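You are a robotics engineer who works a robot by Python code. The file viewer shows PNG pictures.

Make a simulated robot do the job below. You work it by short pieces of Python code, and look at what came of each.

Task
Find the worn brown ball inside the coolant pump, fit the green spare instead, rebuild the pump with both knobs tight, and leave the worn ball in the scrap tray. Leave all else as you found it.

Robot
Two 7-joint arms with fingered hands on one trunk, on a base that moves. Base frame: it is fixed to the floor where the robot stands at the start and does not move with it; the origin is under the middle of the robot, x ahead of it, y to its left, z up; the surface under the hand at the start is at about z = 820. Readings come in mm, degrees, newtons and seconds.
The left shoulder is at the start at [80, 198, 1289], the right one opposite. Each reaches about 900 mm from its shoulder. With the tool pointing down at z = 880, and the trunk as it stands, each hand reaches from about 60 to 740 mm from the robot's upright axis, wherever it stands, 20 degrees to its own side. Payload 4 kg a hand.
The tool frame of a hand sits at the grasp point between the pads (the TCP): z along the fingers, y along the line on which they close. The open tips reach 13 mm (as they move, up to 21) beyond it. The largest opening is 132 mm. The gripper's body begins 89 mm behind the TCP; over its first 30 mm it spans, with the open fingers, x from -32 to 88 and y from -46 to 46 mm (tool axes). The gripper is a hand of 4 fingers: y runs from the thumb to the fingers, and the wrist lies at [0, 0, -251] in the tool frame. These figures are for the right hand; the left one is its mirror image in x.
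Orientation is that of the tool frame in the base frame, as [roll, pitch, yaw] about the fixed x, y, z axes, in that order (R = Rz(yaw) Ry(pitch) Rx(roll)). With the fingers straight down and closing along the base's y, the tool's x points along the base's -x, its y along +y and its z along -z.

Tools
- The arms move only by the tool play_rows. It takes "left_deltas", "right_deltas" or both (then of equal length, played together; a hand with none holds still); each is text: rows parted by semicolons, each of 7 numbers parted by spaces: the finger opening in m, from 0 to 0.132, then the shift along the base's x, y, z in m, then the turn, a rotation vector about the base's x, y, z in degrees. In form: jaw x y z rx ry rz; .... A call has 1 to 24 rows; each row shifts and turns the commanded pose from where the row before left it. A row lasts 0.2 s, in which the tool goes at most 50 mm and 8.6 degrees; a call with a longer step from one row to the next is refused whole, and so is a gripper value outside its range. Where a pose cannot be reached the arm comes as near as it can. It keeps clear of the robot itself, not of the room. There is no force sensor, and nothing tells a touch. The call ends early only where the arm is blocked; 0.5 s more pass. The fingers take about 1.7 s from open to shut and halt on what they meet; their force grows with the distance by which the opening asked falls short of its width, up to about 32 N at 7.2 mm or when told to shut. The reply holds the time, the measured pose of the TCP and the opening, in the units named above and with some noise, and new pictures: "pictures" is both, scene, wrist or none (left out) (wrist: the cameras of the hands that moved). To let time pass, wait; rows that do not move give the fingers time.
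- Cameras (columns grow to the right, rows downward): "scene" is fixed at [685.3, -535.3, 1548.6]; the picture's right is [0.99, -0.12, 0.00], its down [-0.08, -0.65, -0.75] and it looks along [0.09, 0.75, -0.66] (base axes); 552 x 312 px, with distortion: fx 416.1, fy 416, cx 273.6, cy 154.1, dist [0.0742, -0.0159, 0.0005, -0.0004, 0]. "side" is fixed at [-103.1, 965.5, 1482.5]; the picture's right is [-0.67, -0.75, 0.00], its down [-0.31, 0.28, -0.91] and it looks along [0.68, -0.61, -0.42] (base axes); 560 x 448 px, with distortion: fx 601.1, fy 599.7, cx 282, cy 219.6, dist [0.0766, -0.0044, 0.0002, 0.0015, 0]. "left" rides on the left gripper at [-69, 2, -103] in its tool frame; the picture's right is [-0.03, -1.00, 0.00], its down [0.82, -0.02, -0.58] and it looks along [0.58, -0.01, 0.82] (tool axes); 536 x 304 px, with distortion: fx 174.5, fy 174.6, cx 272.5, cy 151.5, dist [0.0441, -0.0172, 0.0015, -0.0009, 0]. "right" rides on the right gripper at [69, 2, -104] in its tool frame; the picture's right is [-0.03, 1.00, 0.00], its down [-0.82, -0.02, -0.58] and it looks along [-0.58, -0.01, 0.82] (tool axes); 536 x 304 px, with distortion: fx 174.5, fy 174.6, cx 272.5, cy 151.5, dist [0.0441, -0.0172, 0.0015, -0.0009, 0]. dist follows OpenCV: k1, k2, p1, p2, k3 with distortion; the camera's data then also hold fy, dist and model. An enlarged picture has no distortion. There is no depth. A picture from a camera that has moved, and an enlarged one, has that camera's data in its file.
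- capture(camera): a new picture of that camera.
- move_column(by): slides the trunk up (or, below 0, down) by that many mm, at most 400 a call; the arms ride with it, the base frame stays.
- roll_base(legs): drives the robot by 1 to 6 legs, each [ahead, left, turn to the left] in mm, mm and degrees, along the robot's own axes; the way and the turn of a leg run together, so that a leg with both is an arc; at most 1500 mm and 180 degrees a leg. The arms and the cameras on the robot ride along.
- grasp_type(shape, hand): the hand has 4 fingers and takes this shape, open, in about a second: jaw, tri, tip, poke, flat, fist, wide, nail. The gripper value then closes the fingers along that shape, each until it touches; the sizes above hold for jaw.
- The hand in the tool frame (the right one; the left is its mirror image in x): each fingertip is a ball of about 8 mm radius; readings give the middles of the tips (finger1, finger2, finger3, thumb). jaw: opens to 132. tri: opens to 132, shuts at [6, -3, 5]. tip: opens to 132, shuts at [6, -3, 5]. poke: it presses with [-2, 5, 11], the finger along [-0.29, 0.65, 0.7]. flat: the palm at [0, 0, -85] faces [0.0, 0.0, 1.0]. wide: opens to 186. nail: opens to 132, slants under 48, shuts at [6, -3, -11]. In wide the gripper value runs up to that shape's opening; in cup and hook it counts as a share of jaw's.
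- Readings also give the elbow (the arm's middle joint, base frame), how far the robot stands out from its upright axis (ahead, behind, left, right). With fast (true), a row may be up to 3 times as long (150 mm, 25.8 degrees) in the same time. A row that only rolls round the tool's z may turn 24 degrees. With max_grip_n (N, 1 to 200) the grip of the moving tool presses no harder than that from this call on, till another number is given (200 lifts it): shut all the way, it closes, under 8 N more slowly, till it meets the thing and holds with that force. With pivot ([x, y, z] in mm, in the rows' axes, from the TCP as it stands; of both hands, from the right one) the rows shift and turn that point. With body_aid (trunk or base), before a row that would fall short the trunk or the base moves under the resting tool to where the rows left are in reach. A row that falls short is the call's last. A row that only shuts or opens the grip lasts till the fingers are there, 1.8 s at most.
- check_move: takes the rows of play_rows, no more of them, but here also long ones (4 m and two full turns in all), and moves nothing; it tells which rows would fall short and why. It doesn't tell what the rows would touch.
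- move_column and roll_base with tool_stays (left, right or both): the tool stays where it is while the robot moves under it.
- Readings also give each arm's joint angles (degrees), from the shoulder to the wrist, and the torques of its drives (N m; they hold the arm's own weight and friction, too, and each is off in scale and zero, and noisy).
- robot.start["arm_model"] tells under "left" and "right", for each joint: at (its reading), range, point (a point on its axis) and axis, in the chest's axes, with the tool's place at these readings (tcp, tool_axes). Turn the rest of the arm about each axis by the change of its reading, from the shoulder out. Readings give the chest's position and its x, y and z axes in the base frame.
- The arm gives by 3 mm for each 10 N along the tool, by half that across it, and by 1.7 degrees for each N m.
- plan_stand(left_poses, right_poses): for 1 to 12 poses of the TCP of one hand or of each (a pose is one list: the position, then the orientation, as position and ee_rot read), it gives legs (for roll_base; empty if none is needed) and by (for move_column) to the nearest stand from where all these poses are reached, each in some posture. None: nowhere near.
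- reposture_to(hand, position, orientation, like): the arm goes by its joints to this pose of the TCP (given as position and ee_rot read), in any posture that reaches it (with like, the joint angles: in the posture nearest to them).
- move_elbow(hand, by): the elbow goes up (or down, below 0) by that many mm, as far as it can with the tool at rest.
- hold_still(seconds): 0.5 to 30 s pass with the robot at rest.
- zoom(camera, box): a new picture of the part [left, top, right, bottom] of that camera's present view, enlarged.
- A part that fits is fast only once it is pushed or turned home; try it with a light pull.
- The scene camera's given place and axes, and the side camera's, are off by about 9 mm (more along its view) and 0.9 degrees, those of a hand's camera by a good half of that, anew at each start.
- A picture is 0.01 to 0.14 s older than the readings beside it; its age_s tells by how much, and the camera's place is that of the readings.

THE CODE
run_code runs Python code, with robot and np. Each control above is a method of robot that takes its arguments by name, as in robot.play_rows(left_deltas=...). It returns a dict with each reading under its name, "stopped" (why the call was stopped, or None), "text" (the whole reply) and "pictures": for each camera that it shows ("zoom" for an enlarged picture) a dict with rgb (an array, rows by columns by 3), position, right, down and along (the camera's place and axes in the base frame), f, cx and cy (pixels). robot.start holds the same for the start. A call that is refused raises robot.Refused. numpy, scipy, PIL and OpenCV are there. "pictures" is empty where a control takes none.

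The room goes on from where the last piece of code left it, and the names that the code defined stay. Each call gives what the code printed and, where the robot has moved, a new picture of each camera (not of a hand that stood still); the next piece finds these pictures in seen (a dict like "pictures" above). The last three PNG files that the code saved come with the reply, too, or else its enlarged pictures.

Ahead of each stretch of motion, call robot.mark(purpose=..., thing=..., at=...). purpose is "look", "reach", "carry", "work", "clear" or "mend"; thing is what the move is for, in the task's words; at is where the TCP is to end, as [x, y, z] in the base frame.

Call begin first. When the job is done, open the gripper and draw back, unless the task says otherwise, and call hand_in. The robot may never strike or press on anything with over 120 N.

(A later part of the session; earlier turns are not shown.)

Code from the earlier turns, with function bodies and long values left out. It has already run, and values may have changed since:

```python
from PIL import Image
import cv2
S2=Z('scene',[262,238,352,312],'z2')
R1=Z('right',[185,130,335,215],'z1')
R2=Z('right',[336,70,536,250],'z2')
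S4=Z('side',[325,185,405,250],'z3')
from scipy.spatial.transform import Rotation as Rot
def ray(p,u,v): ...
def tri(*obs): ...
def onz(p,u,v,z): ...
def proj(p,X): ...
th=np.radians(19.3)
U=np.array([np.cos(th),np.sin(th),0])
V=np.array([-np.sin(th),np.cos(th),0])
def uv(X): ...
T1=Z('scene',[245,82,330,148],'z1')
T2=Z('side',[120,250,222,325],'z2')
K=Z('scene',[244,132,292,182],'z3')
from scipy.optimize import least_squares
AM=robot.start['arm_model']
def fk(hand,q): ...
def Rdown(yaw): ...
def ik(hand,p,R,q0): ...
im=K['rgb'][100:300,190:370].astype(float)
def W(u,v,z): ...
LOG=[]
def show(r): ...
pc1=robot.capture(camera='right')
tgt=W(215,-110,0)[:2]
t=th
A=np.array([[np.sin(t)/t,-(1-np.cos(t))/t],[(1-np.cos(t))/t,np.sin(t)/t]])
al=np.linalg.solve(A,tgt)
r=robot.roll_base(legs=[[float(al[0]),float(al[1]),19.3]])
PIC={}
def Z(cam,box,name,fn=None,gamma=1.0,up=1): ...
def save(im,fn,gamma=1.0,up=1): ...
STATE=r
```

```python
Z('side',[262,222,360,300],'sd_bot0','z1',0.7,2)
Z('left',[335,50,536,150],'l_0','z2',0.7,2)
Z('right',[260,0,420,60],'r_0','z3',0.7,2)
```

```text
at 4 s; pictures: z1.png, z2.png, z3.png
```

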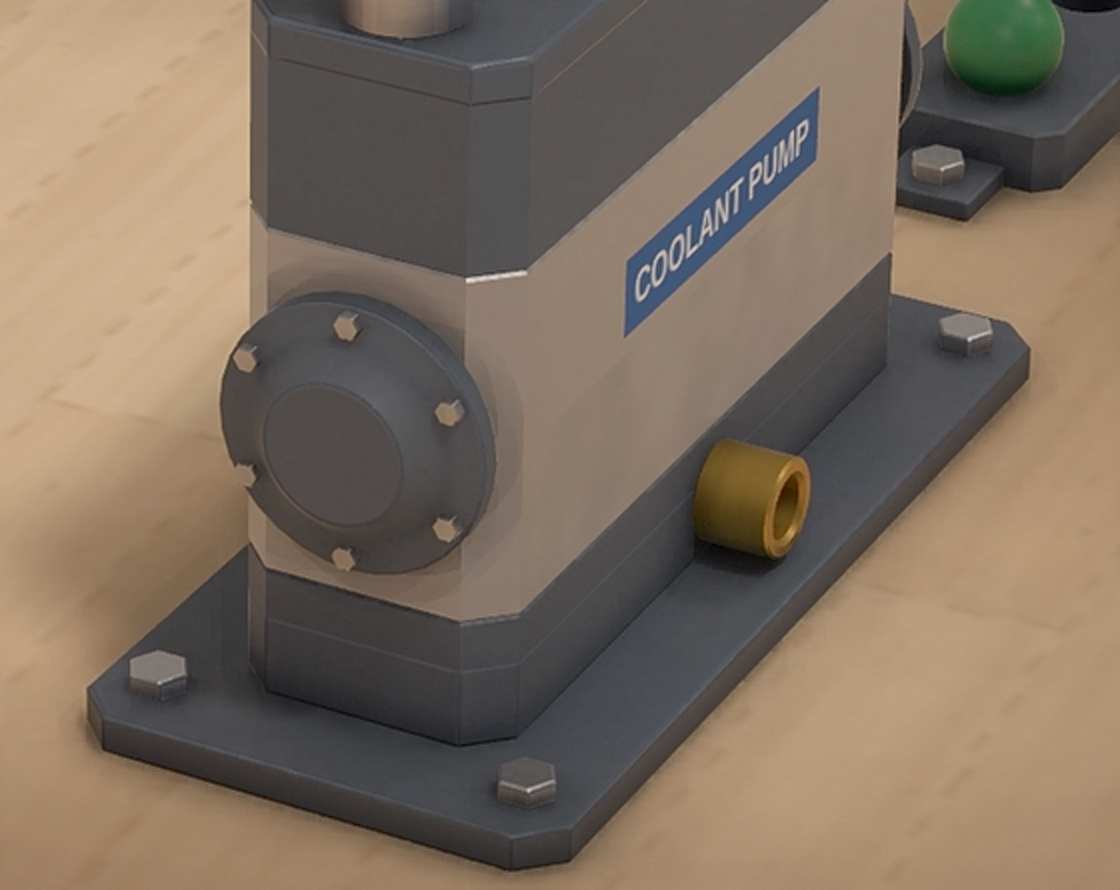

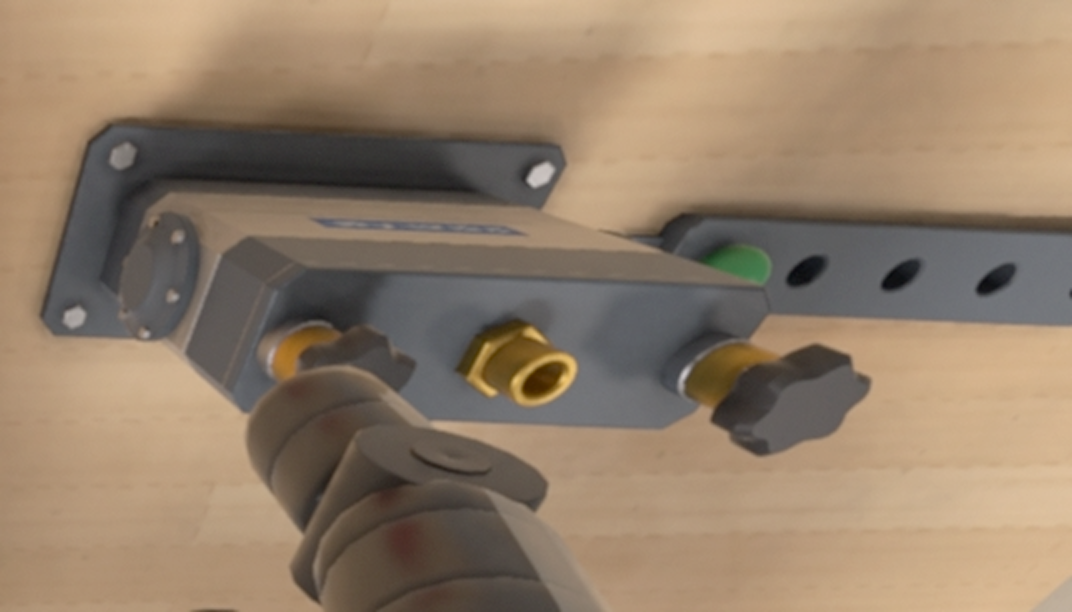

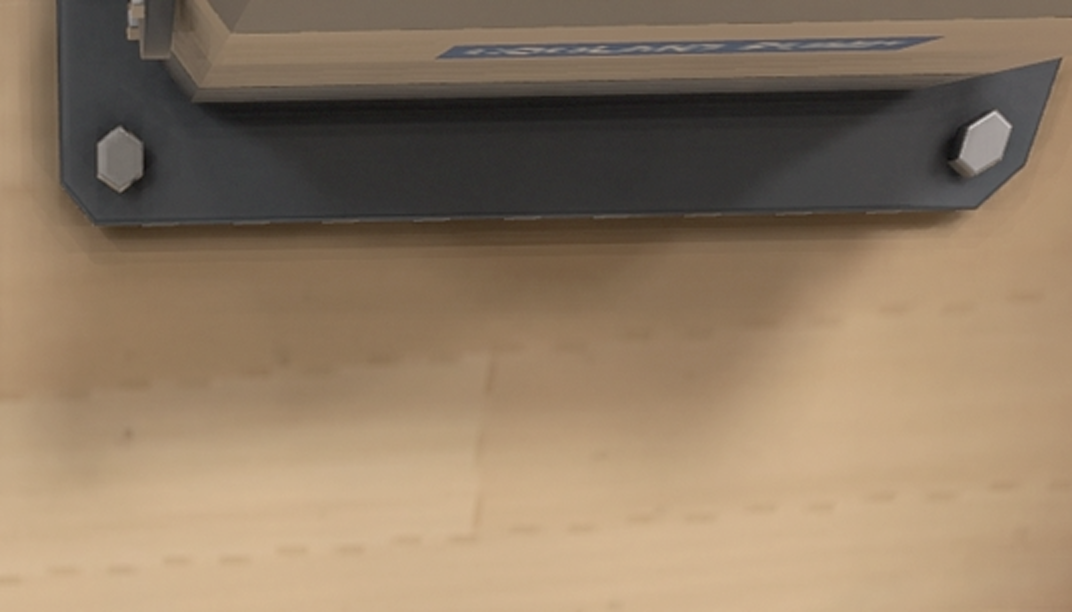

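```python
def pose(r,h): return np.array(r[h+'_position'],float),Rot.from_euler('xyz',r[h+'_ee_rot'],degrees=True).as_matrix()
def tips(r,h):
    p,R=pose(r,h);return np.array(r[h+'_fingertips'])@R.T+p
def over(name,pts,fn,gamma=0.6,up=2,rad=None):
    p=PIC[name];im=(255*(p['rgb']/255.)**gamma).astype(np.uint8)
    im=cv2.resize(im,None,fx=up,fy=up,interpolation=cv2.INTER_CUBIC)
    for X in pts:
        q=(proj(p,X)+.5)*up-.5
        d=(X-p['position'])@p['along']
        cv2.drawMarker(im,(int(round(q[0])),int(round(q[1]))),(255,0,0),cv2.MARKER_CROSS,9,1)
        if rad: cv2.circle(im,(int(round(q[0])),int(round(q[1]))),int(round(rad*p['f']/d*up)),(255,255,0),1)
        print(name,q)
    Image.fromarray(im).save(fn+'.png')
Z('scene',[300,85,400,155],'sc_tip0');over('sc_tip0',np.r_[tips(r,'right'),tips(r,'left')],'z1',rad=8)
Z('side',[155,95,250,170],'sd_tipL0');over('sd_tipL0',tips(r,'left'),'z2',rad=8)
Z('side',[240,90,333,165],'sd_tipR0');over('sd_tipR0',tips(r,'right'),'z3',rad=8)
```

```text
sc_tip0 [155.79 136.64]
sc_tip0 [297.36  98.53]
sc_tip0 [685.53 469.4 ]
sc_tip0 [531.21 522.03]
sc_tip0 [-672.27 -894.24]
sc_tip0 [-803.04 -867.78]
sc_tip0 [-601.15 -673.73]
sc_tip0 [-462.1  -702.11]
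sd_tipL0 [164.93 739.44]
sd_tipL0 [404.66 792.08]
sd_tipL0 [1019.76  489.59]
sd_tipL0 [806.76 451.04]
sd_tipR0 [435.6  703.33]
sd_tipR0 [263.48 674.19]
sd_tipR0 [640.7  474.88]
sd_tipR0 [801.76 503.56]
at 4 s; pictures: z1.png, z2.png, z3.png
```

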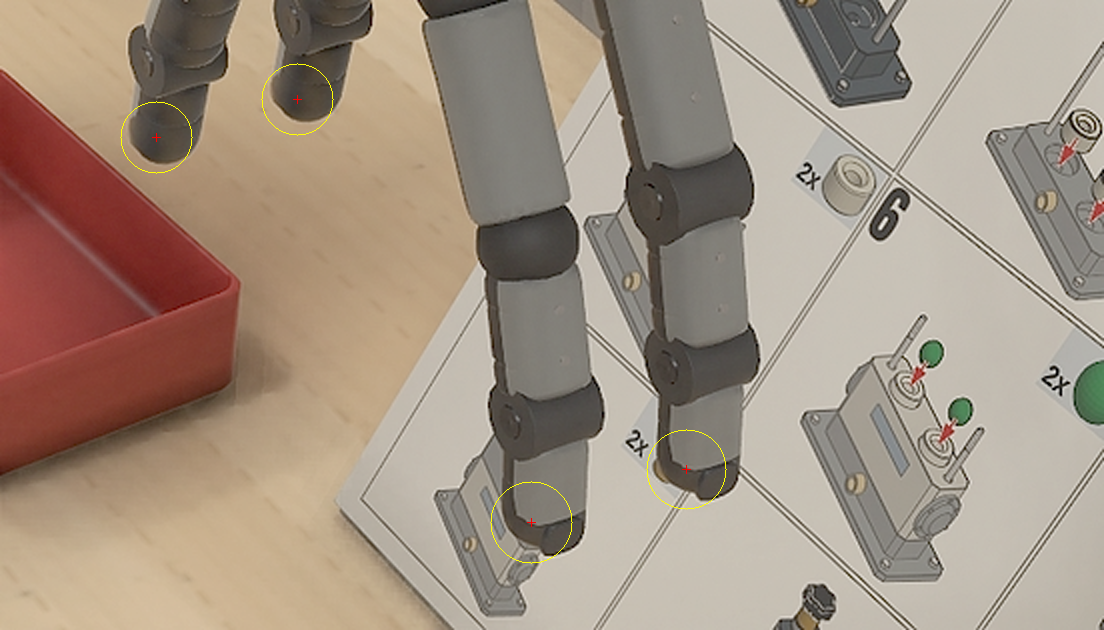

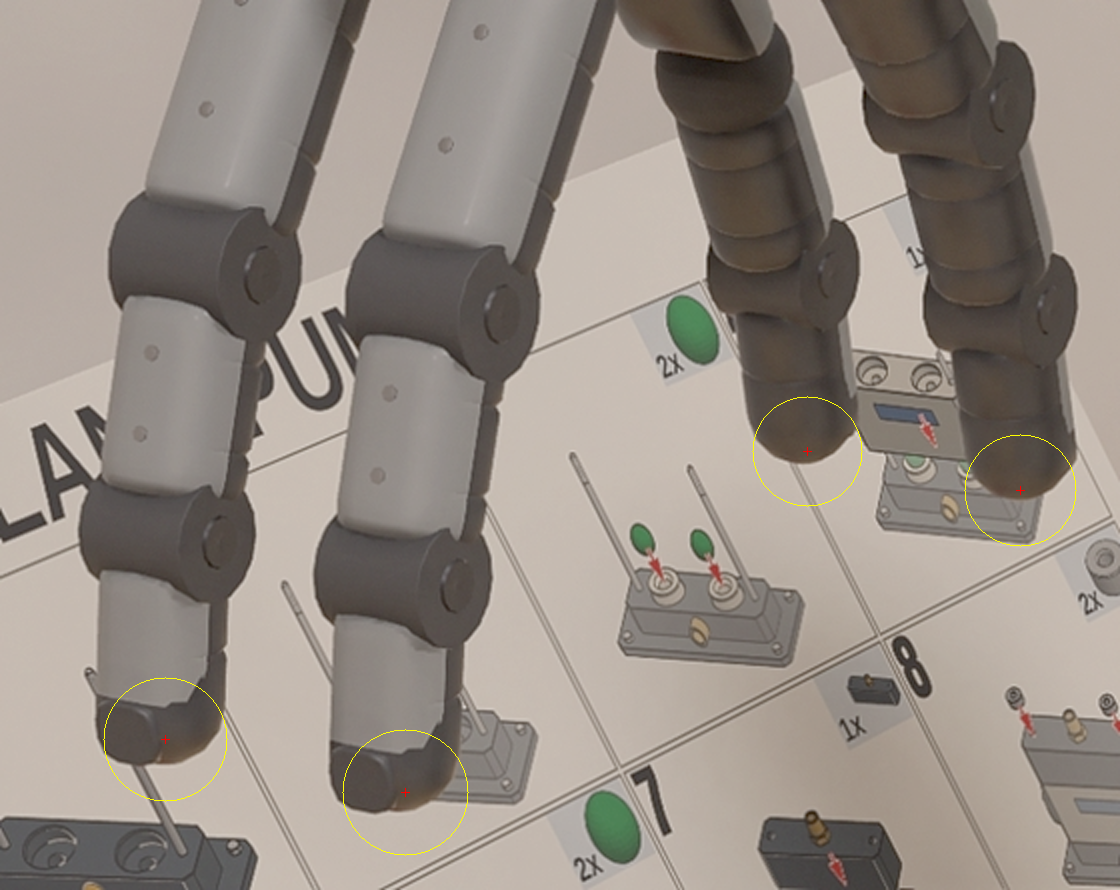

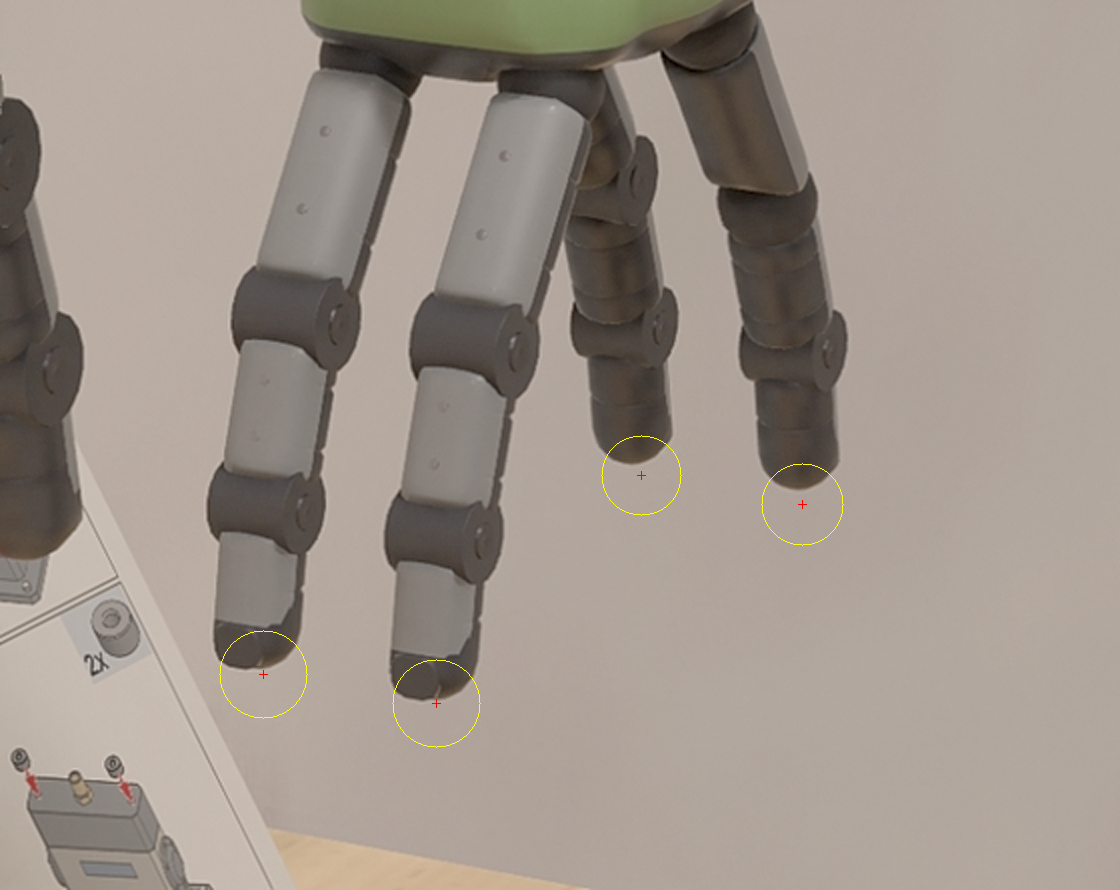

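```python
OBS=[]  # (picname, pointname or xyz, u, v, sigma_px)
def add(name,d,up=2,s=1.0):
    for k,(u,v) in d.items(): OBS.append((name,k,(u+.5)/up-.5,(v+.5)/up-.5,s))
def addtips(name,T,px,up=2,s=3.0):
    for X,q in zip(T,px):
        if q is not None: OBS.append((name,np.array(X),(q[0]+.5)/up-.5,(q[1]+.5)/up-.5,s))
for n,p,c in [('S2',S2,'scene'),('S4',S4,'side'),('R1',R1,'right'),('R2',R2,'right')]:
    p['cam']=c;p['state']=robot.start;PIC[n]=p
add('sc_bot0',dict(FL=(282,63),FR=(547,526),BR=(803,428)))
add('sc_top0',dict(FL=(294,541),out=(532,279)));add('sc_top0',dict(kA=(663,412)),s=2)
add('sd_bot0',dict(BL=(158,666),FL=(526,774),FR=(965,327),rb=(937,158)))
add('sd_top0',dict(out=(600,312),ball=(1002,608),h1=(1088,568)));add('sd_top0',dict(kA=(776,88),kB=(407,365)),s=2)
add('l_0',dict(BL=(123,155),BR=(541,174),FL=(74,317),out=(544,377),h1=(807,271),h2=(901,275),h3=(995,279)));add('l_0',dict(kA=(800,408)),s=2)
add('r_0',dict(BR=(120,160),BL=(986,141)))
add('S2',dict(ball=(230.5,83),h1=(280,178),h2=(334.5,266.5),rb=(197,48)),up=1)
add('S4',dict(ball=(178,275),h1=(228,251),h2=(278,205),h3=(323.5,160),h4=(369,118)),up=1)
add('R1',dict(ball=(420.5,158),h1=(330.5,167.5),h2=(248.5,189),h3=(171,210.5),h4=(97.5,229.5),rb=(479,122)),up=1)
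add('R2',dict(out=(452,264),FR=(136,113),BR=(141,169),FL=(381,42)),up=1)
addtips('sc_tip0',tips(r,'right'),[(162,132),(305,89),(700,459),(545,513)])
addtips('sd_tipL0',tips(r,'left'),[(160,702),(396,750),(1020,444),(803,409)])
addtips('sd_tipR0',tips(r,'right'),[(435,657),(258,626),(633,425),(798,449)])
CAMS=['scene','side','right','left']
CAL={c:np.zeros(6) for c in CAMS}
PT={}
def cor(p,cal=None,extra=None):
    c=(CAL[p['cam']] if cal is None else cal)
    R=np.stack([p['right'],p['down'],p['along']],1).astype(float)
    u_,s_,vt=np.linalg.svd(R);R=u_@vt
    pos=np.array(p['position'])+R@c[:3]
    R=R@Rot.from_rotvec(np.radians(c[3:])).as_matrix()
    if extra is not None:
        pos=pos+extra[:3];R=Rot.from_rotvec(np.radians(extra[3:])).as_matrix()@R
    q=dict(p);q.update(position=pos,right=R[:,0],down=R[:,1],along=R[:,2]);return q
def pj(q,X):
    if q.get('dist') is not None: return proj(q,X)
    d=X-q['position'];z=d@q['along'];return np.array([q['cx']+q['f']*(d@q['right'])/z,q['cy']+q['f']*(d@q['down'])/z])
def BA(verbose=True):
    names=sorted({o[1] for o in OBS if isinstance(o[1],str)})
    for n in names:
        if n not in PT:
            ob=[(cor(PIC[o[0]]),o[2],o[3]) for o in OBS if isinstance(o[1],str) and o[1]==n]
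            PT[n]=tri(*ob)[0] if len(ob)>1 else onz(*ob[0],1013)
    hp=sorted({(PIC[o[0]]['cam'],PIC[o[0]]['state']['time']) for o in OBS if PIC[o[0]]['cam'] in('left','right')})
    x0=np.r_[np.concatenate([CAL[c] for c in CAMS]),np.concatenate([PT[n] for n in names]),np.zeros(6*len(hp))]
    pn=sorted({o[0] for o in OBS})
    def f(x,det=False):
        cal={c:x[6*i:6*i+6] for i,c in enumerate(CAMS)}
        P={n:x[24+3*i:27+3*i] for i,n in enumerate(names)}
        o0=24+3*len(names);ex={k:x[o0+6*i:o0+6*i+6] for i,k in enumerate(hp)}
        Q={n:cor(PIC[n],cal[PIC[n]['cam']],ex.get((PIC[n]['cam'],PIC[n]['state']['time']))) for n in pn}
        res=[]
        for n,k,u,v,s in OBS:
            res.append((pj(Q[n],P[k] if isinstance(k,str) else k)-(u,v))/s)
        if det: return res
        pr=[cal[c]/(np.array([6,6,9,.6,.6,.6])*(1 if c in('scene','side') else .55)) for c in CAMS]
        pr+=[e/np.array([.5,.5,.5,.1,.1,.1]) for e in ex.values()]
        if 'kB' in P and 'kA' in P: pr.append([(P['kB'][2]-P['kA'][2])/.5])
        pr.append([(P[a][2]-P['FL'][2])/.3 for a in('FR','BL','BR')]);pr.append([(P[a][2]-P['h1'][2])/.3 for a in('h2','h3','h4')])
        return np.concatenate(res+pr)
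    s=least_squares(f,x0,loss='soft_l1',f_scale=2)
    x=s.x;cov=np.linalg.inv(s.jac.T@s.jac);sd_=np.sqrt(np.diag(cov))
    for i,c in enumerate(CAMS): CAL[c]=x[6*i:6*i+6]
    for i,n in enumerate(names): PT[n]=x[24+3*i:27+3*i]
    if verbose:
        for c in CAMS: print(c,CAL[c])
        for i,n in enumerate(names): print(n,PT[n],'uv',uv(PT[n]),'sd',sd_[24+3*i:27+3*i])
        for o,e in zip(OBS,f(x,True)):
            if np.abs(e).max()>1.8: print('  res',o[0],o[1],e)
        print('cost',s.cost,len(OBS))
BA()
```

```text
scene [-4.38 -1.73  0.38 -0.22  0.15  0.22]
side [-2.21 -2.89  4.57 -0.47  0.13 -0.  ]
right [-2.4  -2.74  7.05 -0.   -0.21 -0.13]
left [-4.49 -0.76  6.64 -0.16 -0.47 -0.32]
BL [721.98 245.64 833.11] uv [762.59  -6.79 833.11] sd [1.21 1.06 1.15]
BR [786.03  60.16 832.99] uv [ 761.74 -203.02  832.99] sd [1.07 1.17 1.15]
FL [650.43 220.84 832.96] uv [686.87  -6.55 832.96] sd [1.16 1.12 1.14]
FR [713.96  35.94 832.86] uv [ 685.72 -202.05  832.86] sd [1.04 1.18 1.15]
ball [784.38 -52.1  844.44] uv [ 723.08 -308.42  844.44] sd [0.98 1.19 1.13]
h1 [799.94 -97.68 834.08] uv [ 722.7  -356.58  834.08] sd [1.01 1.28 1.2 ]
h2 [ 815.23 -142.93  834.  ] uv [ 722.17 -404.35  834.  ] sd [1.05 1.37 1.21]
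h3 [ 830.86 -187.84  834.07] uv [ 722.08 -451.9   834.07] sd [1.17 1.56 1.23]
h4 [ 845.88 -233.08  834.05] uv [ 721.31 -499.56  834.05] sd [1.31 1.75 1.25]
kA [ 742.08   69.85 1007.5 ] uv [ 723.47 -179.34 1007.5 ] sd [0.93 1.09 0.98]
kB [ 694.25  211.81 1007.5 ] uv [ 725.24  -29.55 1007.5 ] sd [2.19 2.   1.1 ]
out [717.86 140.79 989.98] uv [ 724.05 -104.38  989.98] sd [0.81 0.81 0.78]
rb [773.77 -20.56 829.67] uv [ 723.49 -275.15  829.67] sd [1.02 1.18 1.18]
cost 13.020183494451878 56
at 4 s; pictures: none, as the robot has not moved
```

```python
def C(n): return cor(PIC[n])
def px(q,up=2): return ((q[0]+.5)/up-.5,(q[1]+.5)/up-.5)
def T(*a,up=2): 
    X,e=tri(*[(C(n),*px(q,up)) for n,q in a]);return uv(X),e
def onu(n,q,u,up=2):
    o,d=ray(C(n),*px(q,up));return uv(o+d*(u-o@U)/(d@U))
def onv(n,q,v,up=2):
    o,d=ray(C(n),*px(q,up));return uv(o+d*(v-o@V)/(d@V))
def onzz(n,q,z,up=2): return uv(onz(C(n),*px(q,up),z))
print('cover top front-left corner',T(('sc_top0',(314,203)),('sd_top0',(530,630))))
print('cover top front-right corner',T(('sc_top0',(566,597)),('sd_top0',(914,310))))
print('cover bottom FR',T(('sc_bot0',(548,232)),('sd_top0',(905,500))))
print('body bottom FR',T(('sc_bot0',(556,418)),('sd_bot0',(891,253))))
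for q in [(778,525),(770,555),(612,605),(503,142),(328,177)]: print(q,onzz('sc_top0',q,964))
def height(n,q,uvp,rad):
    # height at which the ray meets the near side of an upright cylinder
    o,d=ray(C(n),*px(q));c=W(*uvp,0)[:2];dh=np.linalg.norm(d[:2]);t=((c-o[:2])@d[:2]/dh-rad)/dh;return (o+d*t)[2]
B=(724.6,-29.5)
print('spacer bottom',height('sd_top0',(406,607),B,11.5),'spacer top',height('sd_top0',(406,561),B,11.5),'head bottom',height('sd_top0',(412,479),B,18),'head shoulder',height('sd_top0',(412,420),B,18))
q=C('sd_top0');d=(PT['kB']-q['position'])@q['along'];k=d/q['f']/2
print('mm/px',k,'head',(509-311)*k,'brass',(472-343)*k,'spacer',(474-339)*k, 'ball',(1063-943)*((PT['ball']-q['position'])@q['along'])/q['f']/2)
for n,cs in [('A',[(668,364),(728,389),(733,440),(658,457),(594,440),(606,385)])]:
    for c in cs:
        X=onzz('sc_top0',c,1006.5)-uv(PT['kA']);print(n,X,np.degrees(np.arctan2(X[1],X[0])))
```

```text
cover top front-left corner (array([697.21, -23.4 , 965.4 ]), [0.2, 0.2])
cover top front-right corner (array([ 695.68, -185.53,  965.69]), [0.2, 0.2])
cover bottom FR (array([ 696.04, -185.93,  925.31]), [0.0, 0.0])
body bottom FR (array([ 696.09, -186.19,  854.13]), [0.1, 0.1])
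(778, 525) [ 751.03 -184.28  964.  ]
(770, 555) [ 744.73 -192.51  964.  ]
(612, 605) [ 704.6  -191.12  964.  ]
(503, 142) [752.41 -19.81 964.  ]
(328, 177) [704.91 -13.2  964.  ]
spacer bottom 966.5588249305873 spacer top 975.4386078755208 head bottom 994.1065753754317 head shoulder 1005.2215871338235
mm/px 0.17374572640760755 head 34.401653828706294 brass 22.413198706581372 spacer 23.455673065027018 ball 25.920596488983346
A [ 8.57 14.58 -1.  ] 59.54079996365111
A [17.09  0.68 -1.  ] 2.2747402892283297
A [ 10.4  -15.32  -1.  ] -55.81500223092442
A [ -7.14 -12.95  -1.  ] -118.89448390977245
A [-17.6   -1.48  -1.  ] -175.19454584070215
A [-7.3  14.27 -1.  ] 117.10056568716293
at 4 s; pictures: none, as the robot has not moved
```

```python
robot.mark(purpose='reach',thing='worn ball (left hand takes its three-finger shape)',at=[667.9,437.2,1193.0])
r=robot.grasp_type(shape='tri',hand='left');STATE=r
print(r['text'])
```

```text
time: 5.0
left_position: [670.8, 437.9, 1192.0]
left_ee_rot: [-179.9, 0.0, -160.2]
left_opening: 131.7
left_shape: tri
left_fingertips: [[-18.3, 74.8, 4.3], [19.2, 74.4, 5.3], [18.3, -73.6, 5.2], [-18.1, -73.7, 4.7]]
left_joint angles: [12.2, 22.4, 93.8, 0.9, 109.9, 159.6, -172.3]
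left_joint torques: [0.62, 14.35, 10.86, 5.57, 0.11, -0.05, -0.13]
left_elbow: [422.6, 282.8, 1339.2]
right_position: [873.8, 85.0, 1086.1]
right_ee_rot: [-179.8, -0.1, -160.5]
right_opening: 131.9
right_shape: jaw
right_fingertips: [[18.2, 74.5, 4.6], [-18.1, 74.0, 4.8], [-18.0, -74.3, 5.1], [18.1, -73.8, 5.8]]
right_joint angles: [-10.1, 37.7, 31.3, 49.0, 106.2, 163.5, 26.3]
right_joint torques: [0.02, 17.52, 11.72, 6.15, 0.05, -0.12, 0.05]
right_elbow: [621.8, -58.2, 1230.6]
trunk travel left (down, up): [-797.0, 43.0]
robot x, y, heading: [244.7, -34.2, 19.6]
stands out: [693.0, 275.0, 385.0, 276.0]
chest position: [247.2, -30.8, 1387.2]
chest axes: [[0.9423, 0.3346, -0.0032], [-0.3346, 0.9423, -0.0007], [0.0028, 0.0017, 1.0]]
at 5 s; pictures: scene, left, side
```

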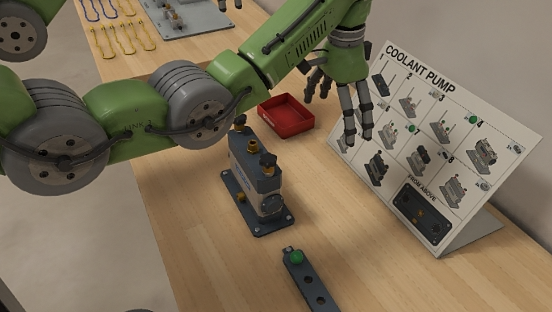

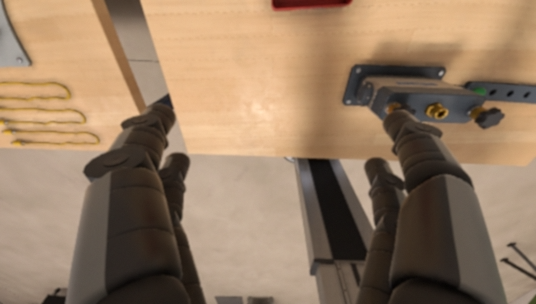

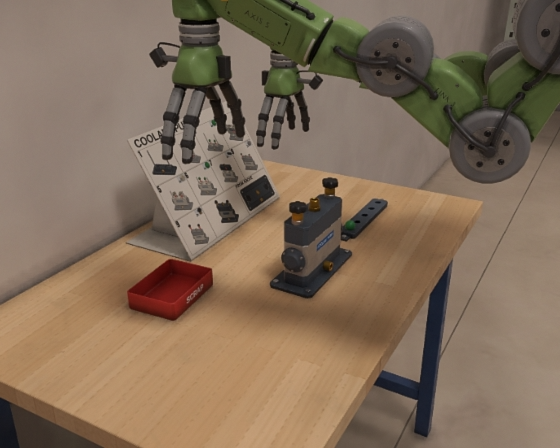

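```python
YAW0=199.0
CMD={}
def setcmd(h,r,a=None):
    p,R=pose(r,h)
    yaw=r[h+'_ee_rot'][2]
    CMD[h]=dict(p=uv(p),a=((yaw-YAW0+180)%360-180) if a is None else a,o=r[h+'_opening'])
setcmd('right',r);setcmd('left',r);print(CMD)
def rows_from(h,seq):
    c=CMD[h];p=np.array(c['p'],float);a=c['a'];out=[]
    for (u,v,z,aa,o) in seq:
        d=W(u-p[0],v-p[1],z-p[2])/1000
        out.append('%.4f %.6f %.6f %.6f 0 0 %.3f'%(min(o,132)/1000,d[0],d[1],d[2],aa-a))
        p=np.array([u,v,z],float);a=aa
    return '; '.join(out)
def cur(h): c=CMD[h];return np.r_[c['p'],c['a'],c['o']]
def ease(n,k=0.35):
    # trapezoid speed profile, n rows
    t=(np.arange(n)+.5)/n;w=np.minimum(1,np.minimum(t,1-t)/k+.15);return np.cumsum(w)/w.sum()
def seg(a,b,n,k=0.35): return [np.array(a,float)+(np.array(b,float)-np.array(a,float))*s for s in ease(n,k)]
def play(right=None,left=None,check=False,**kw):
    args={}
    if right is not None and left is not None:
        n=max(len(right),len(left));right=list(right)+[right[-1]]*(n-len(right));left=list(left)+[left[-1]]*(n-len(left))
    for h,s in(('right',right),('left',left)):
        if s is not None: args[h+'_deltas']=rows_from(h,s)
    if check:
        print(robot.check_move(**args)['text']);return
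    global STATE,r
    r=robot.play_rows(**args,**kw);STATE=r;LOG.append((args,kw,{k:v for k,v in r.items() if k not in('pictures','text')}))
    for h,s in(('right',right),('left',left)):
        if s is not None:
            e=s[-1];CMD[h]=dict(p=np.array(e[:3],float),a=float(e[3]),o=float(e[4]))
            rep(h,r)
    if r['stopped']: print('STOPPED',r['stopped'],'\n',r['text'][:600])
    return r
def rep(h,r):
    p,R=pose(r,h);c=CMD[h]
    er=np.degrees(Rot.from_matrix(R@Rdown(YAW0+c['a']).T).as_rotvec())
    print('t%.1f'%r['time'],h,'uvz',uv(p),'a %.1f'%c['a'],'err',uv(p)-c['p'],'rot err(u,v,z)',uv(er),'open',r[h+'_opening'],'j7',r[h+'_joint angles'][6],'tq7',r[h+'_joint torques'][6])
KA=np.array([723.8,-179.5]);KB=np.array([724.6,-29.5])
sR=seg(cur('right'),[KA[0],KA[1],1045,-90,55],14,0.2)
sL=seg(cur('left'),np.r_[cur('left')[:4],50],8,0.2)
play(right=sR,check=True)
robot.mark(purpose='reach',thing='right knob',at=list(W(*KA,1005)))
play(right=sR,left=sL)
print(r['right_fingertips'],r['left_fingertips'],r['right_joint angles'])
```

```text
{'right': {'p': array([ 852.79, -208.58, 1086.1 ]), 'a': 0.5, 'o': 131.9}, 'left': {'p': array([ 777.83,  191.58, 1192.  ]), 'a': 0.8000000000000114, 'o': 131.7}}
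every row is in reach
right fingertips at the last pose, as now bent (base frame): [[805.0, 110.0, 1042.0], [817.0, 76.0, 1042.0], [677.0, 28.0, 1042.0], [665.0, 62.0, 1042.0]]
t8.9 right uvz [ 721.12 -179.74 1046.  ] a -90.0 err [-2.68 -0.24  1.  ] rot err(u,v,z) [0.2 0.1 0.2] open 54.8 j7 121.8 tq7 0.07
t8.9 left uvz [ 775.65  191.39 1191.9 ] a 0.8 err [-2.19 -0.19 -0.1 ] rot err(u,v,z) [-0.1 -0.   0. ] open 49.2 j7 -172.3 tq7 -0.19
[[17.9, 36.8, 4.8], [-18.1, 36.2, 4.3], [-18.1, -35.6, 5.0], [18.4, -36.6, 5.0]] [[-18.0, 32.7, 5.0], [18.8, 32.9, 4.9], [17.6, -33.1, 5.0], [-18.2, -33.3, 5.0]] [-16.7, -5.3, 71.8, 51.9, 104.8, 165.1, 121.8]
at 9 s; pictures: scene, right, left, side
```

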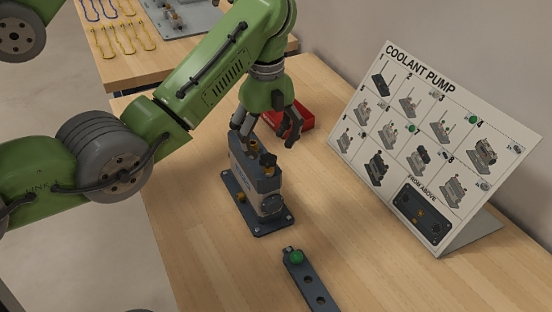

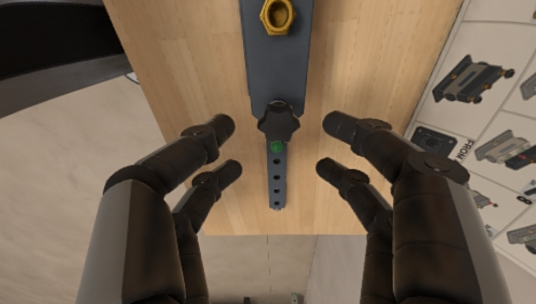

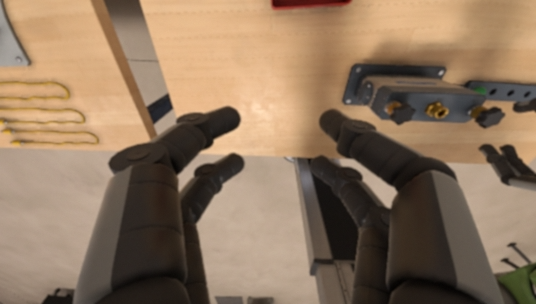

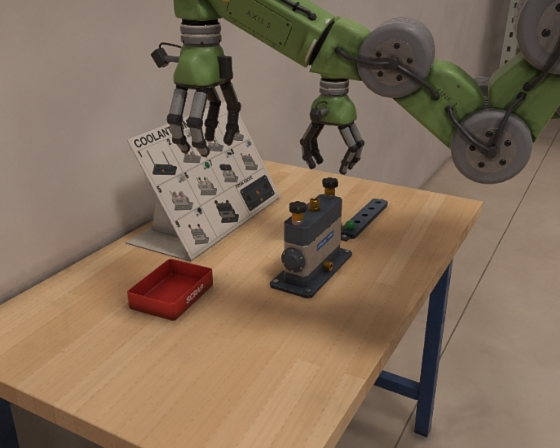

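```python
print(r['chest position'],r['chest axes'],r['robot x, y, heading'])
Z('right',[215,0,345,160],'r_1a','z1',0.6,2)
Z('right',[228,95,328,215],'r_1b','z2',0.6,3)
Z('side',[280,135,373,210],'sd_1');over('sd_1',[],'z3')
PIC['tmp']=C('sd_1');over('tmp',tips(r,'right'),'z3',rad=8)
print(PIC['r_1a']['position'],seen['right']['position'])
```

```text
[246.6, -30.3, 1387.1] [[0.9424, 0.3346, -0.0026], [-0.3346, 0.9424, -0.0006], [0.0022, 0.0014, 1.0]] [244.7, -34.2, 19.5]
tmp [396.28 358.79]
tmp [485.23 299.54]
tmp [842.98 366.84]
tmp [767.09 428.76]
[ 720.   133.8 1149.9] [ 720.   133.8 1149.9]
at 9 s; pictures: z1.png, z2.png, z3.png
```

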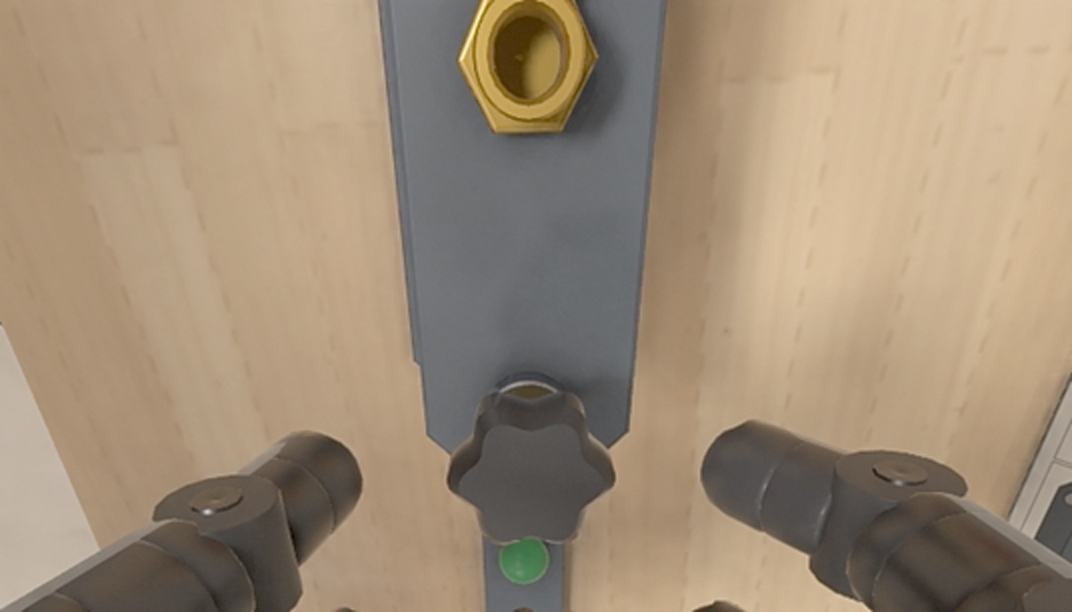

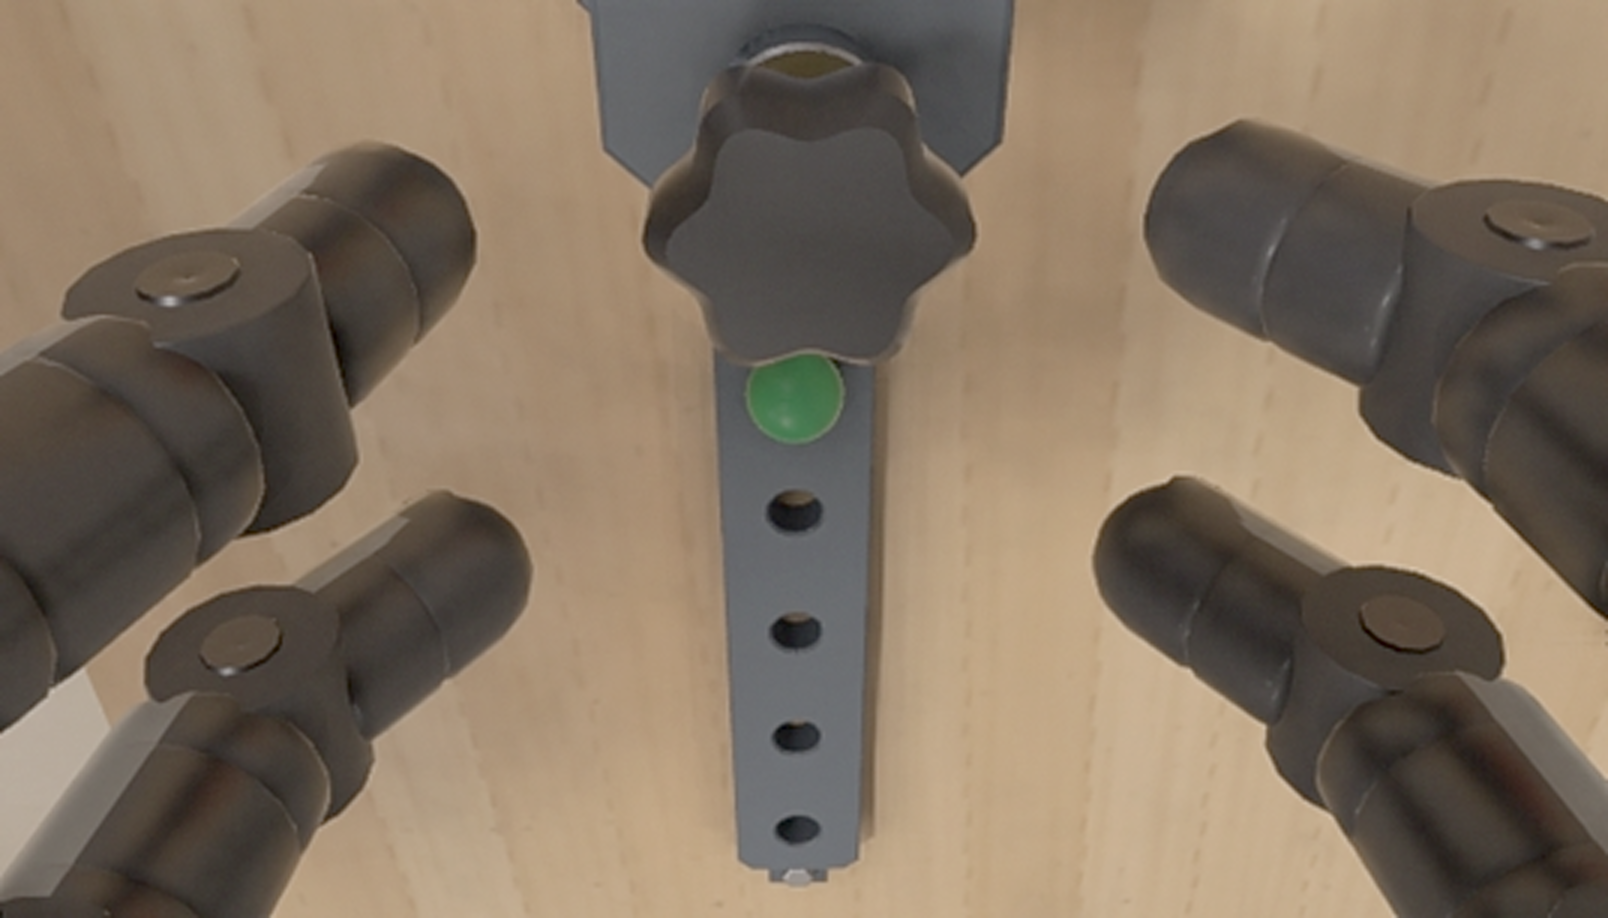

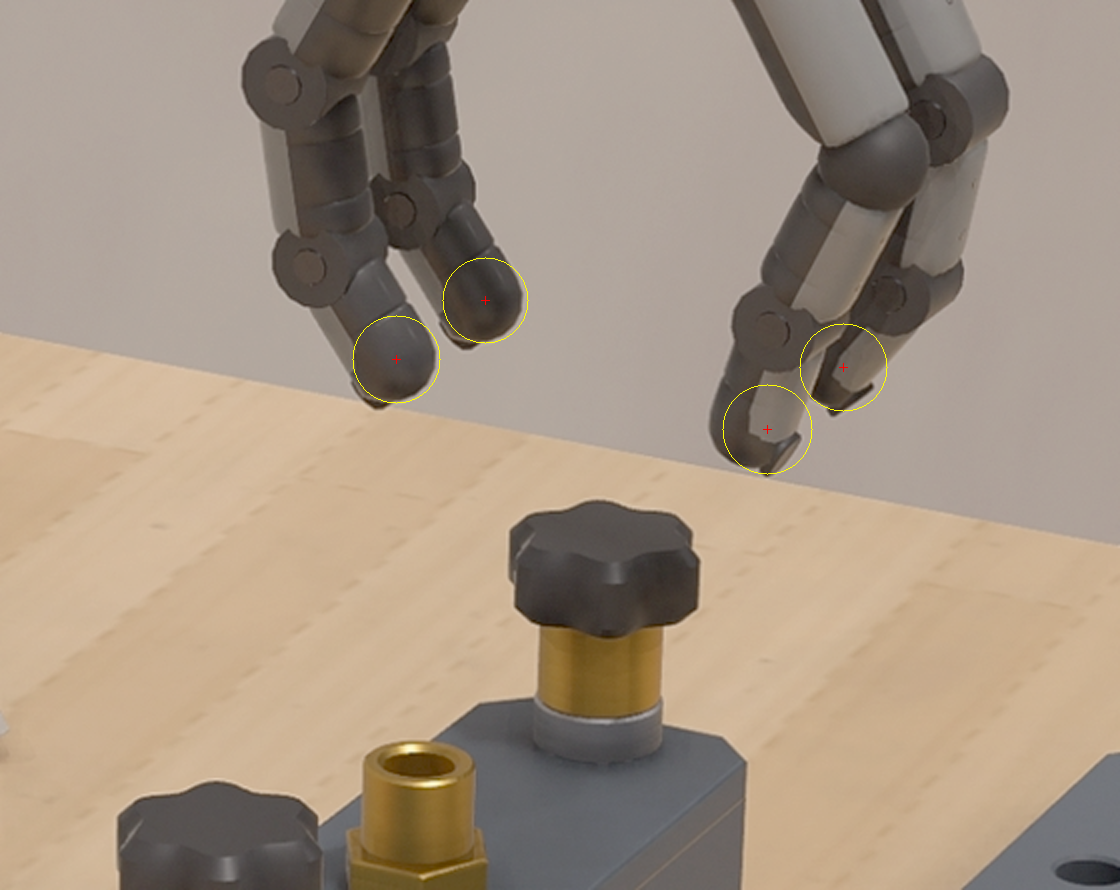

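```python
add('r_1a',dict(out=(528,60)))
add('r_1b',dict(kA=(809.5,246),ball=(795,395),h1=(795,511),h2=(796,632),h3=(796,736),h4=(797,829)),up=3)
addtips('r_1b',tips(r,'right'),[(1232,213),(1168,556),(456,570),(388,232)],up=3,s=3)
addtips('sd_1',tips(r,'right'),[(394,358),(483,299),None,(754,425)],s=3)
BA()
print(onzz('r_1b',(809.5,246),1007.5,up=3))
```

```text
scene [-4.1  -3.11 -4.09 -0.34  0.07  0.3 ]
side [-2.62 -4.5   0.96 -0.56  0.2  -0.21]
right [-4.05 -4.54  4.72 -0.12 -0.19 -0.07]
left [-5.16  0.12  6.46 -0.27 -0.43 -0.34]
BL [720.3  244.96 832.76] uv [760.78  -6.88 832.76] sd [0.83 0.74 0.87]
BR [784.62  58.69 832.74] uv [ 759.93 -203.94  832.74] sd [0.71 0.67 0.89]
FL [648.62 220.02 832.7 ] uv [684.89  -6.72 832.7 ] sd [0.79 0.74 0.86]
FR [712.44  34.57 832.63] uv [ 683.82 -202.84  832.63] sd [0.68 0.7  0.87]
ball [783.18 -53.72 844.13] uv [ 721.41 -309.55  844.13] sd [0.63 0.64 0.84]
h1 [798.81 -99.5  833.7 ] uv [ 721.03 -357.92  833.7 ] sd [0.68 0.71 0.89]
h2 [ 814.21 -144.97  833.64] uv [ 720.54 -405.94  833.64] sd [0.73 0.78 0.9 ]
h3 [ 829.92 -190.13  833.69] uv [ 720.44 -453.75  833.69] sd [0.86 0.96 0.92]
h4 [ 845.2  -235.7   833.63] uv [ 719.8  -501.8   833.63] sd [1.   1.12 0.94]
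kA [ 741.29   68.59 1007.9 ] uv [ 722.3  -180.27 1007.9 ] sd [0.5  0.58 0.8 ]
kB [ 692.68  211.78 1007.9 ] uv [ 723.75  -29.06 1007.9 ] sd [2.02 1.91 0.94]
out [716.6  140.15 990.27] uv [ 722.64 -104.58  990.27] sd [0.48 0.47 0.6 ]
rb [772.49 -22.11 829.34] uv [ 721.77 -276.19  829.34] sd [0.68 0.65 0.91]
  res r_1b [ 699.37   74.05 1041.13] [-1.86  0.26]
cost 21.83656288636528 70
[ 722.33 -180.77 1007.5 ]
at 9 s; pictures: none, as the robot has not moved
```

```python
CMD['right']['p']=uv(np.array(r['right_position']));CMD['left']['p']=uv(np.array(r['left_position']))
KA=np.array([722.3,-180.2])
s=seg(cur('right'),[*KA,1005.5,-90,44],5)
s.append(np.r_[s[-1][:4],0])
play(right=s,max_grip_n=200)
print(r['right_fingertips'],r['right_joint torques'])
Z('right',[225,95,335,185],'r_2','z1',0.6,2)
Z('side',[285,150,378,225],'sd_2','z2',0.6,2)
Z('scene',[225,130,317,182],'sc_2','z3',0.6,2)
```

```text
t11.9 right uvz [ 722.86 -179.93 1007.8 ] a -90.0 err [0.56 0.27 2.3 ] rot err(u,v,z) [0.1 0.2 0.2] open 14.5 j7 132.2 tq7 0.05
[[18.3, 13.0, 4.6], [-19.0, 14.0, 4.0], [-18.6, -15.2, 3.8], [19.1, -9.8, 3.1]] [-0.43, 9.44, 11.94, 5.82, -0.07, 0.13, 0.05]
at 12 s; pictures: scene, right, side, z1.png, z2.png, z3.png
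```

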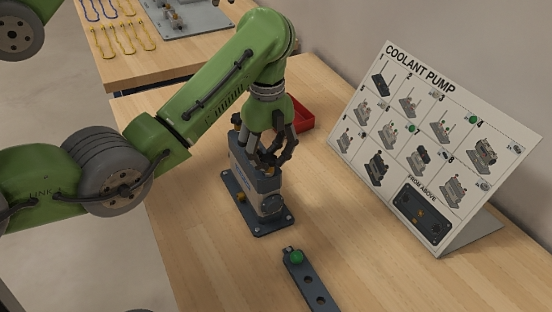

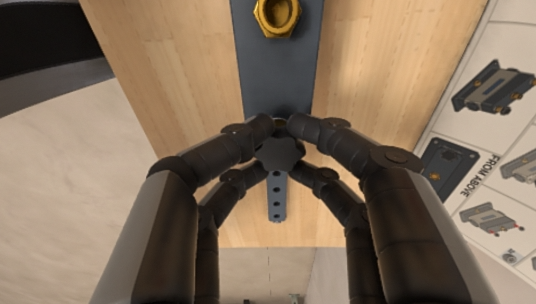

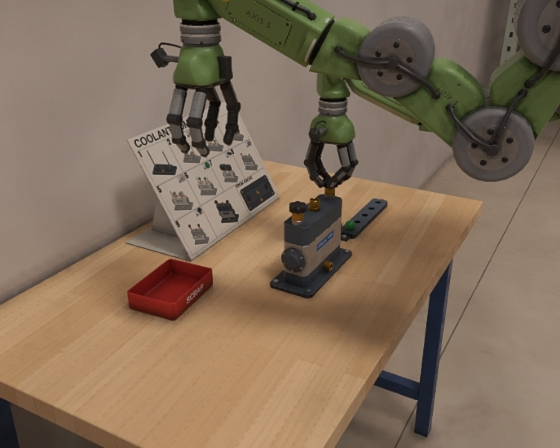

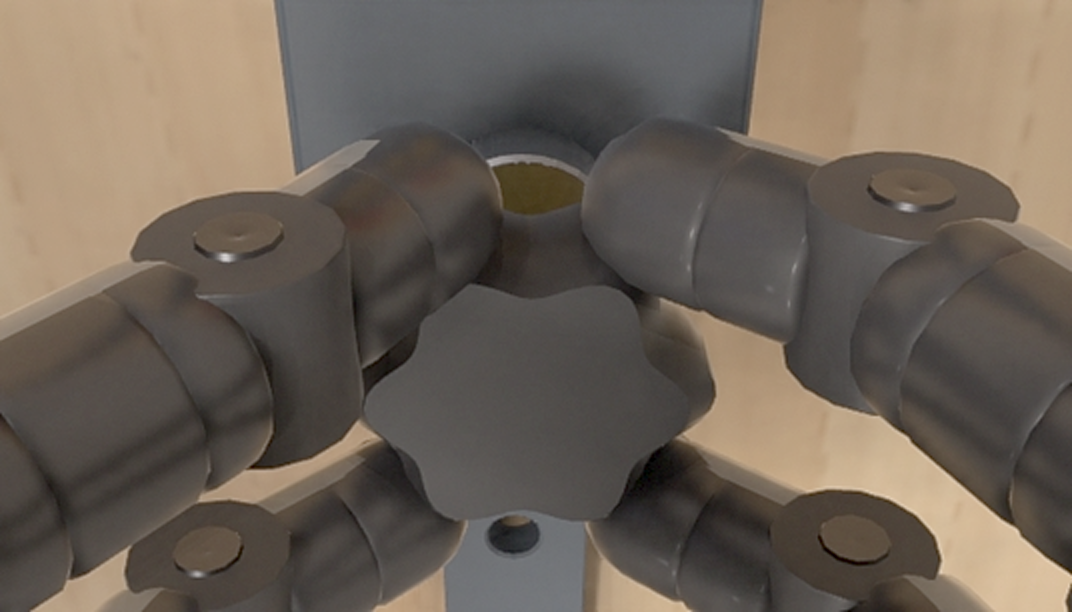

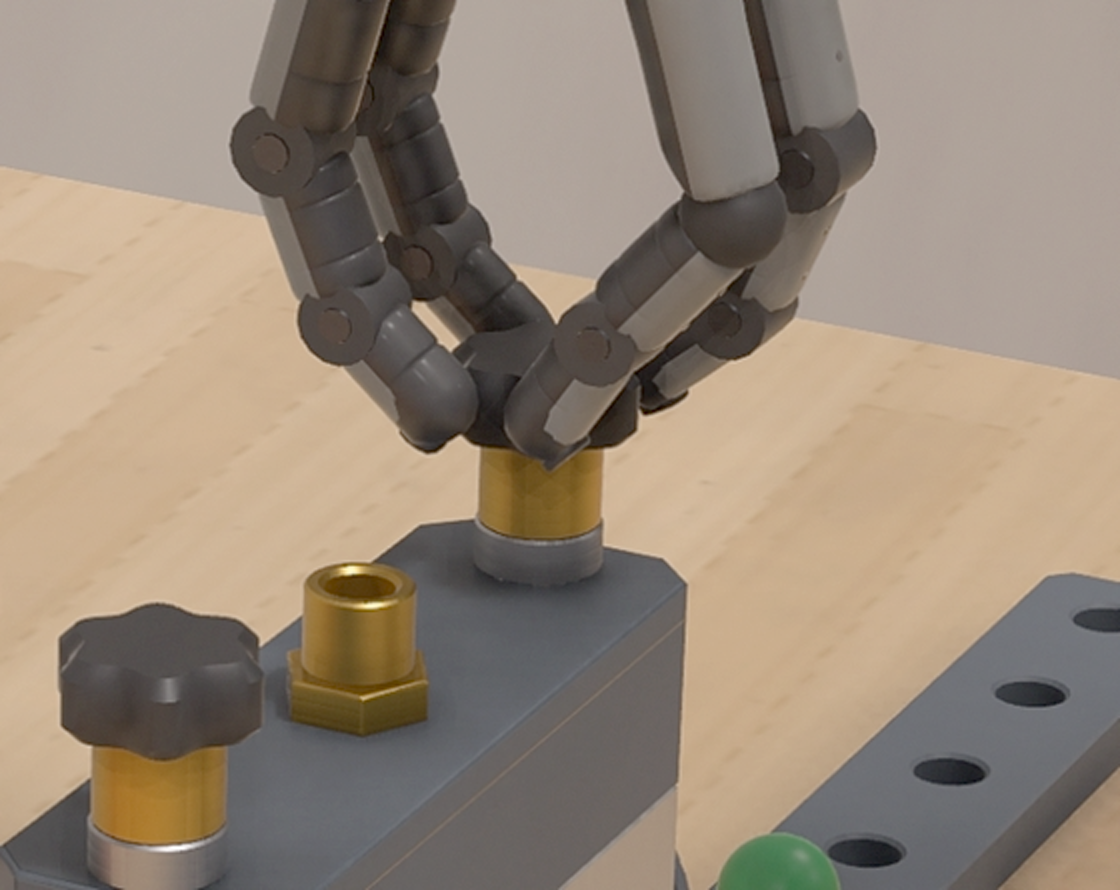

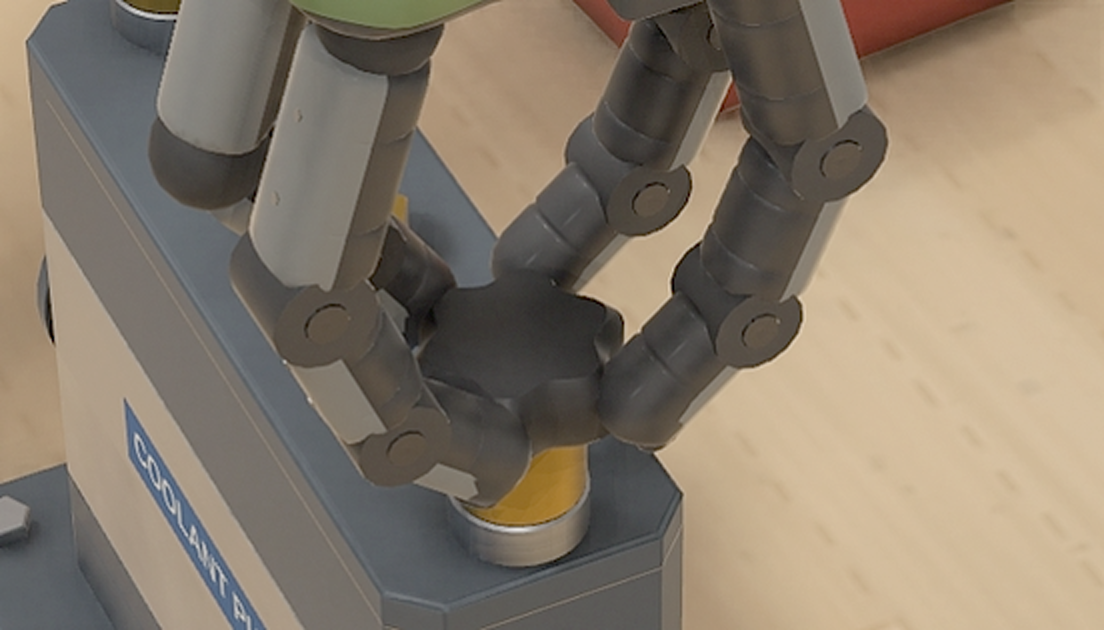

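```python
robot.mark(purpose='work',thing='unscrew right knob',at=list(W(*KA,1008)))
c=cur('right')
s=[np.r_[c[:3],-90+d,0] for d in (6,14,22,30,38,45)]
play(right=s)
print(r['right_fingertips'],r['right_joint torques'],r['right_joint angles'])
Z('right',[225,95,335,185],'r_3','z1',0.6,2)
Z('side',[285,150,378,225],'sd_3','z2',0.6,2)
```

```text
t13.8 right uvz [ 727.22 -182.3  1011.6 ] a -45.0 err [ 4.92 -2.1   6.1 ] rot err(u,v,z) [ 0.21 -0.5   0.  ] open 0.0 j7 94.7 tq7 0.03
[[17.8, 13.9, 4.8], [-18.5, -0.6, 1.5], [-18.1, -8.2, 5.0], [18.9, 9.2, -2.0]] [-2.83, 3.45, 6.62, 2.21, 1.44, 1.95, 0.03] [-16.5, -7.5, 69.5, 49.6, 122.7, 144.3, 94.7]
at 14 s; pictures: scene, right, side, z1.png, z2.png
```

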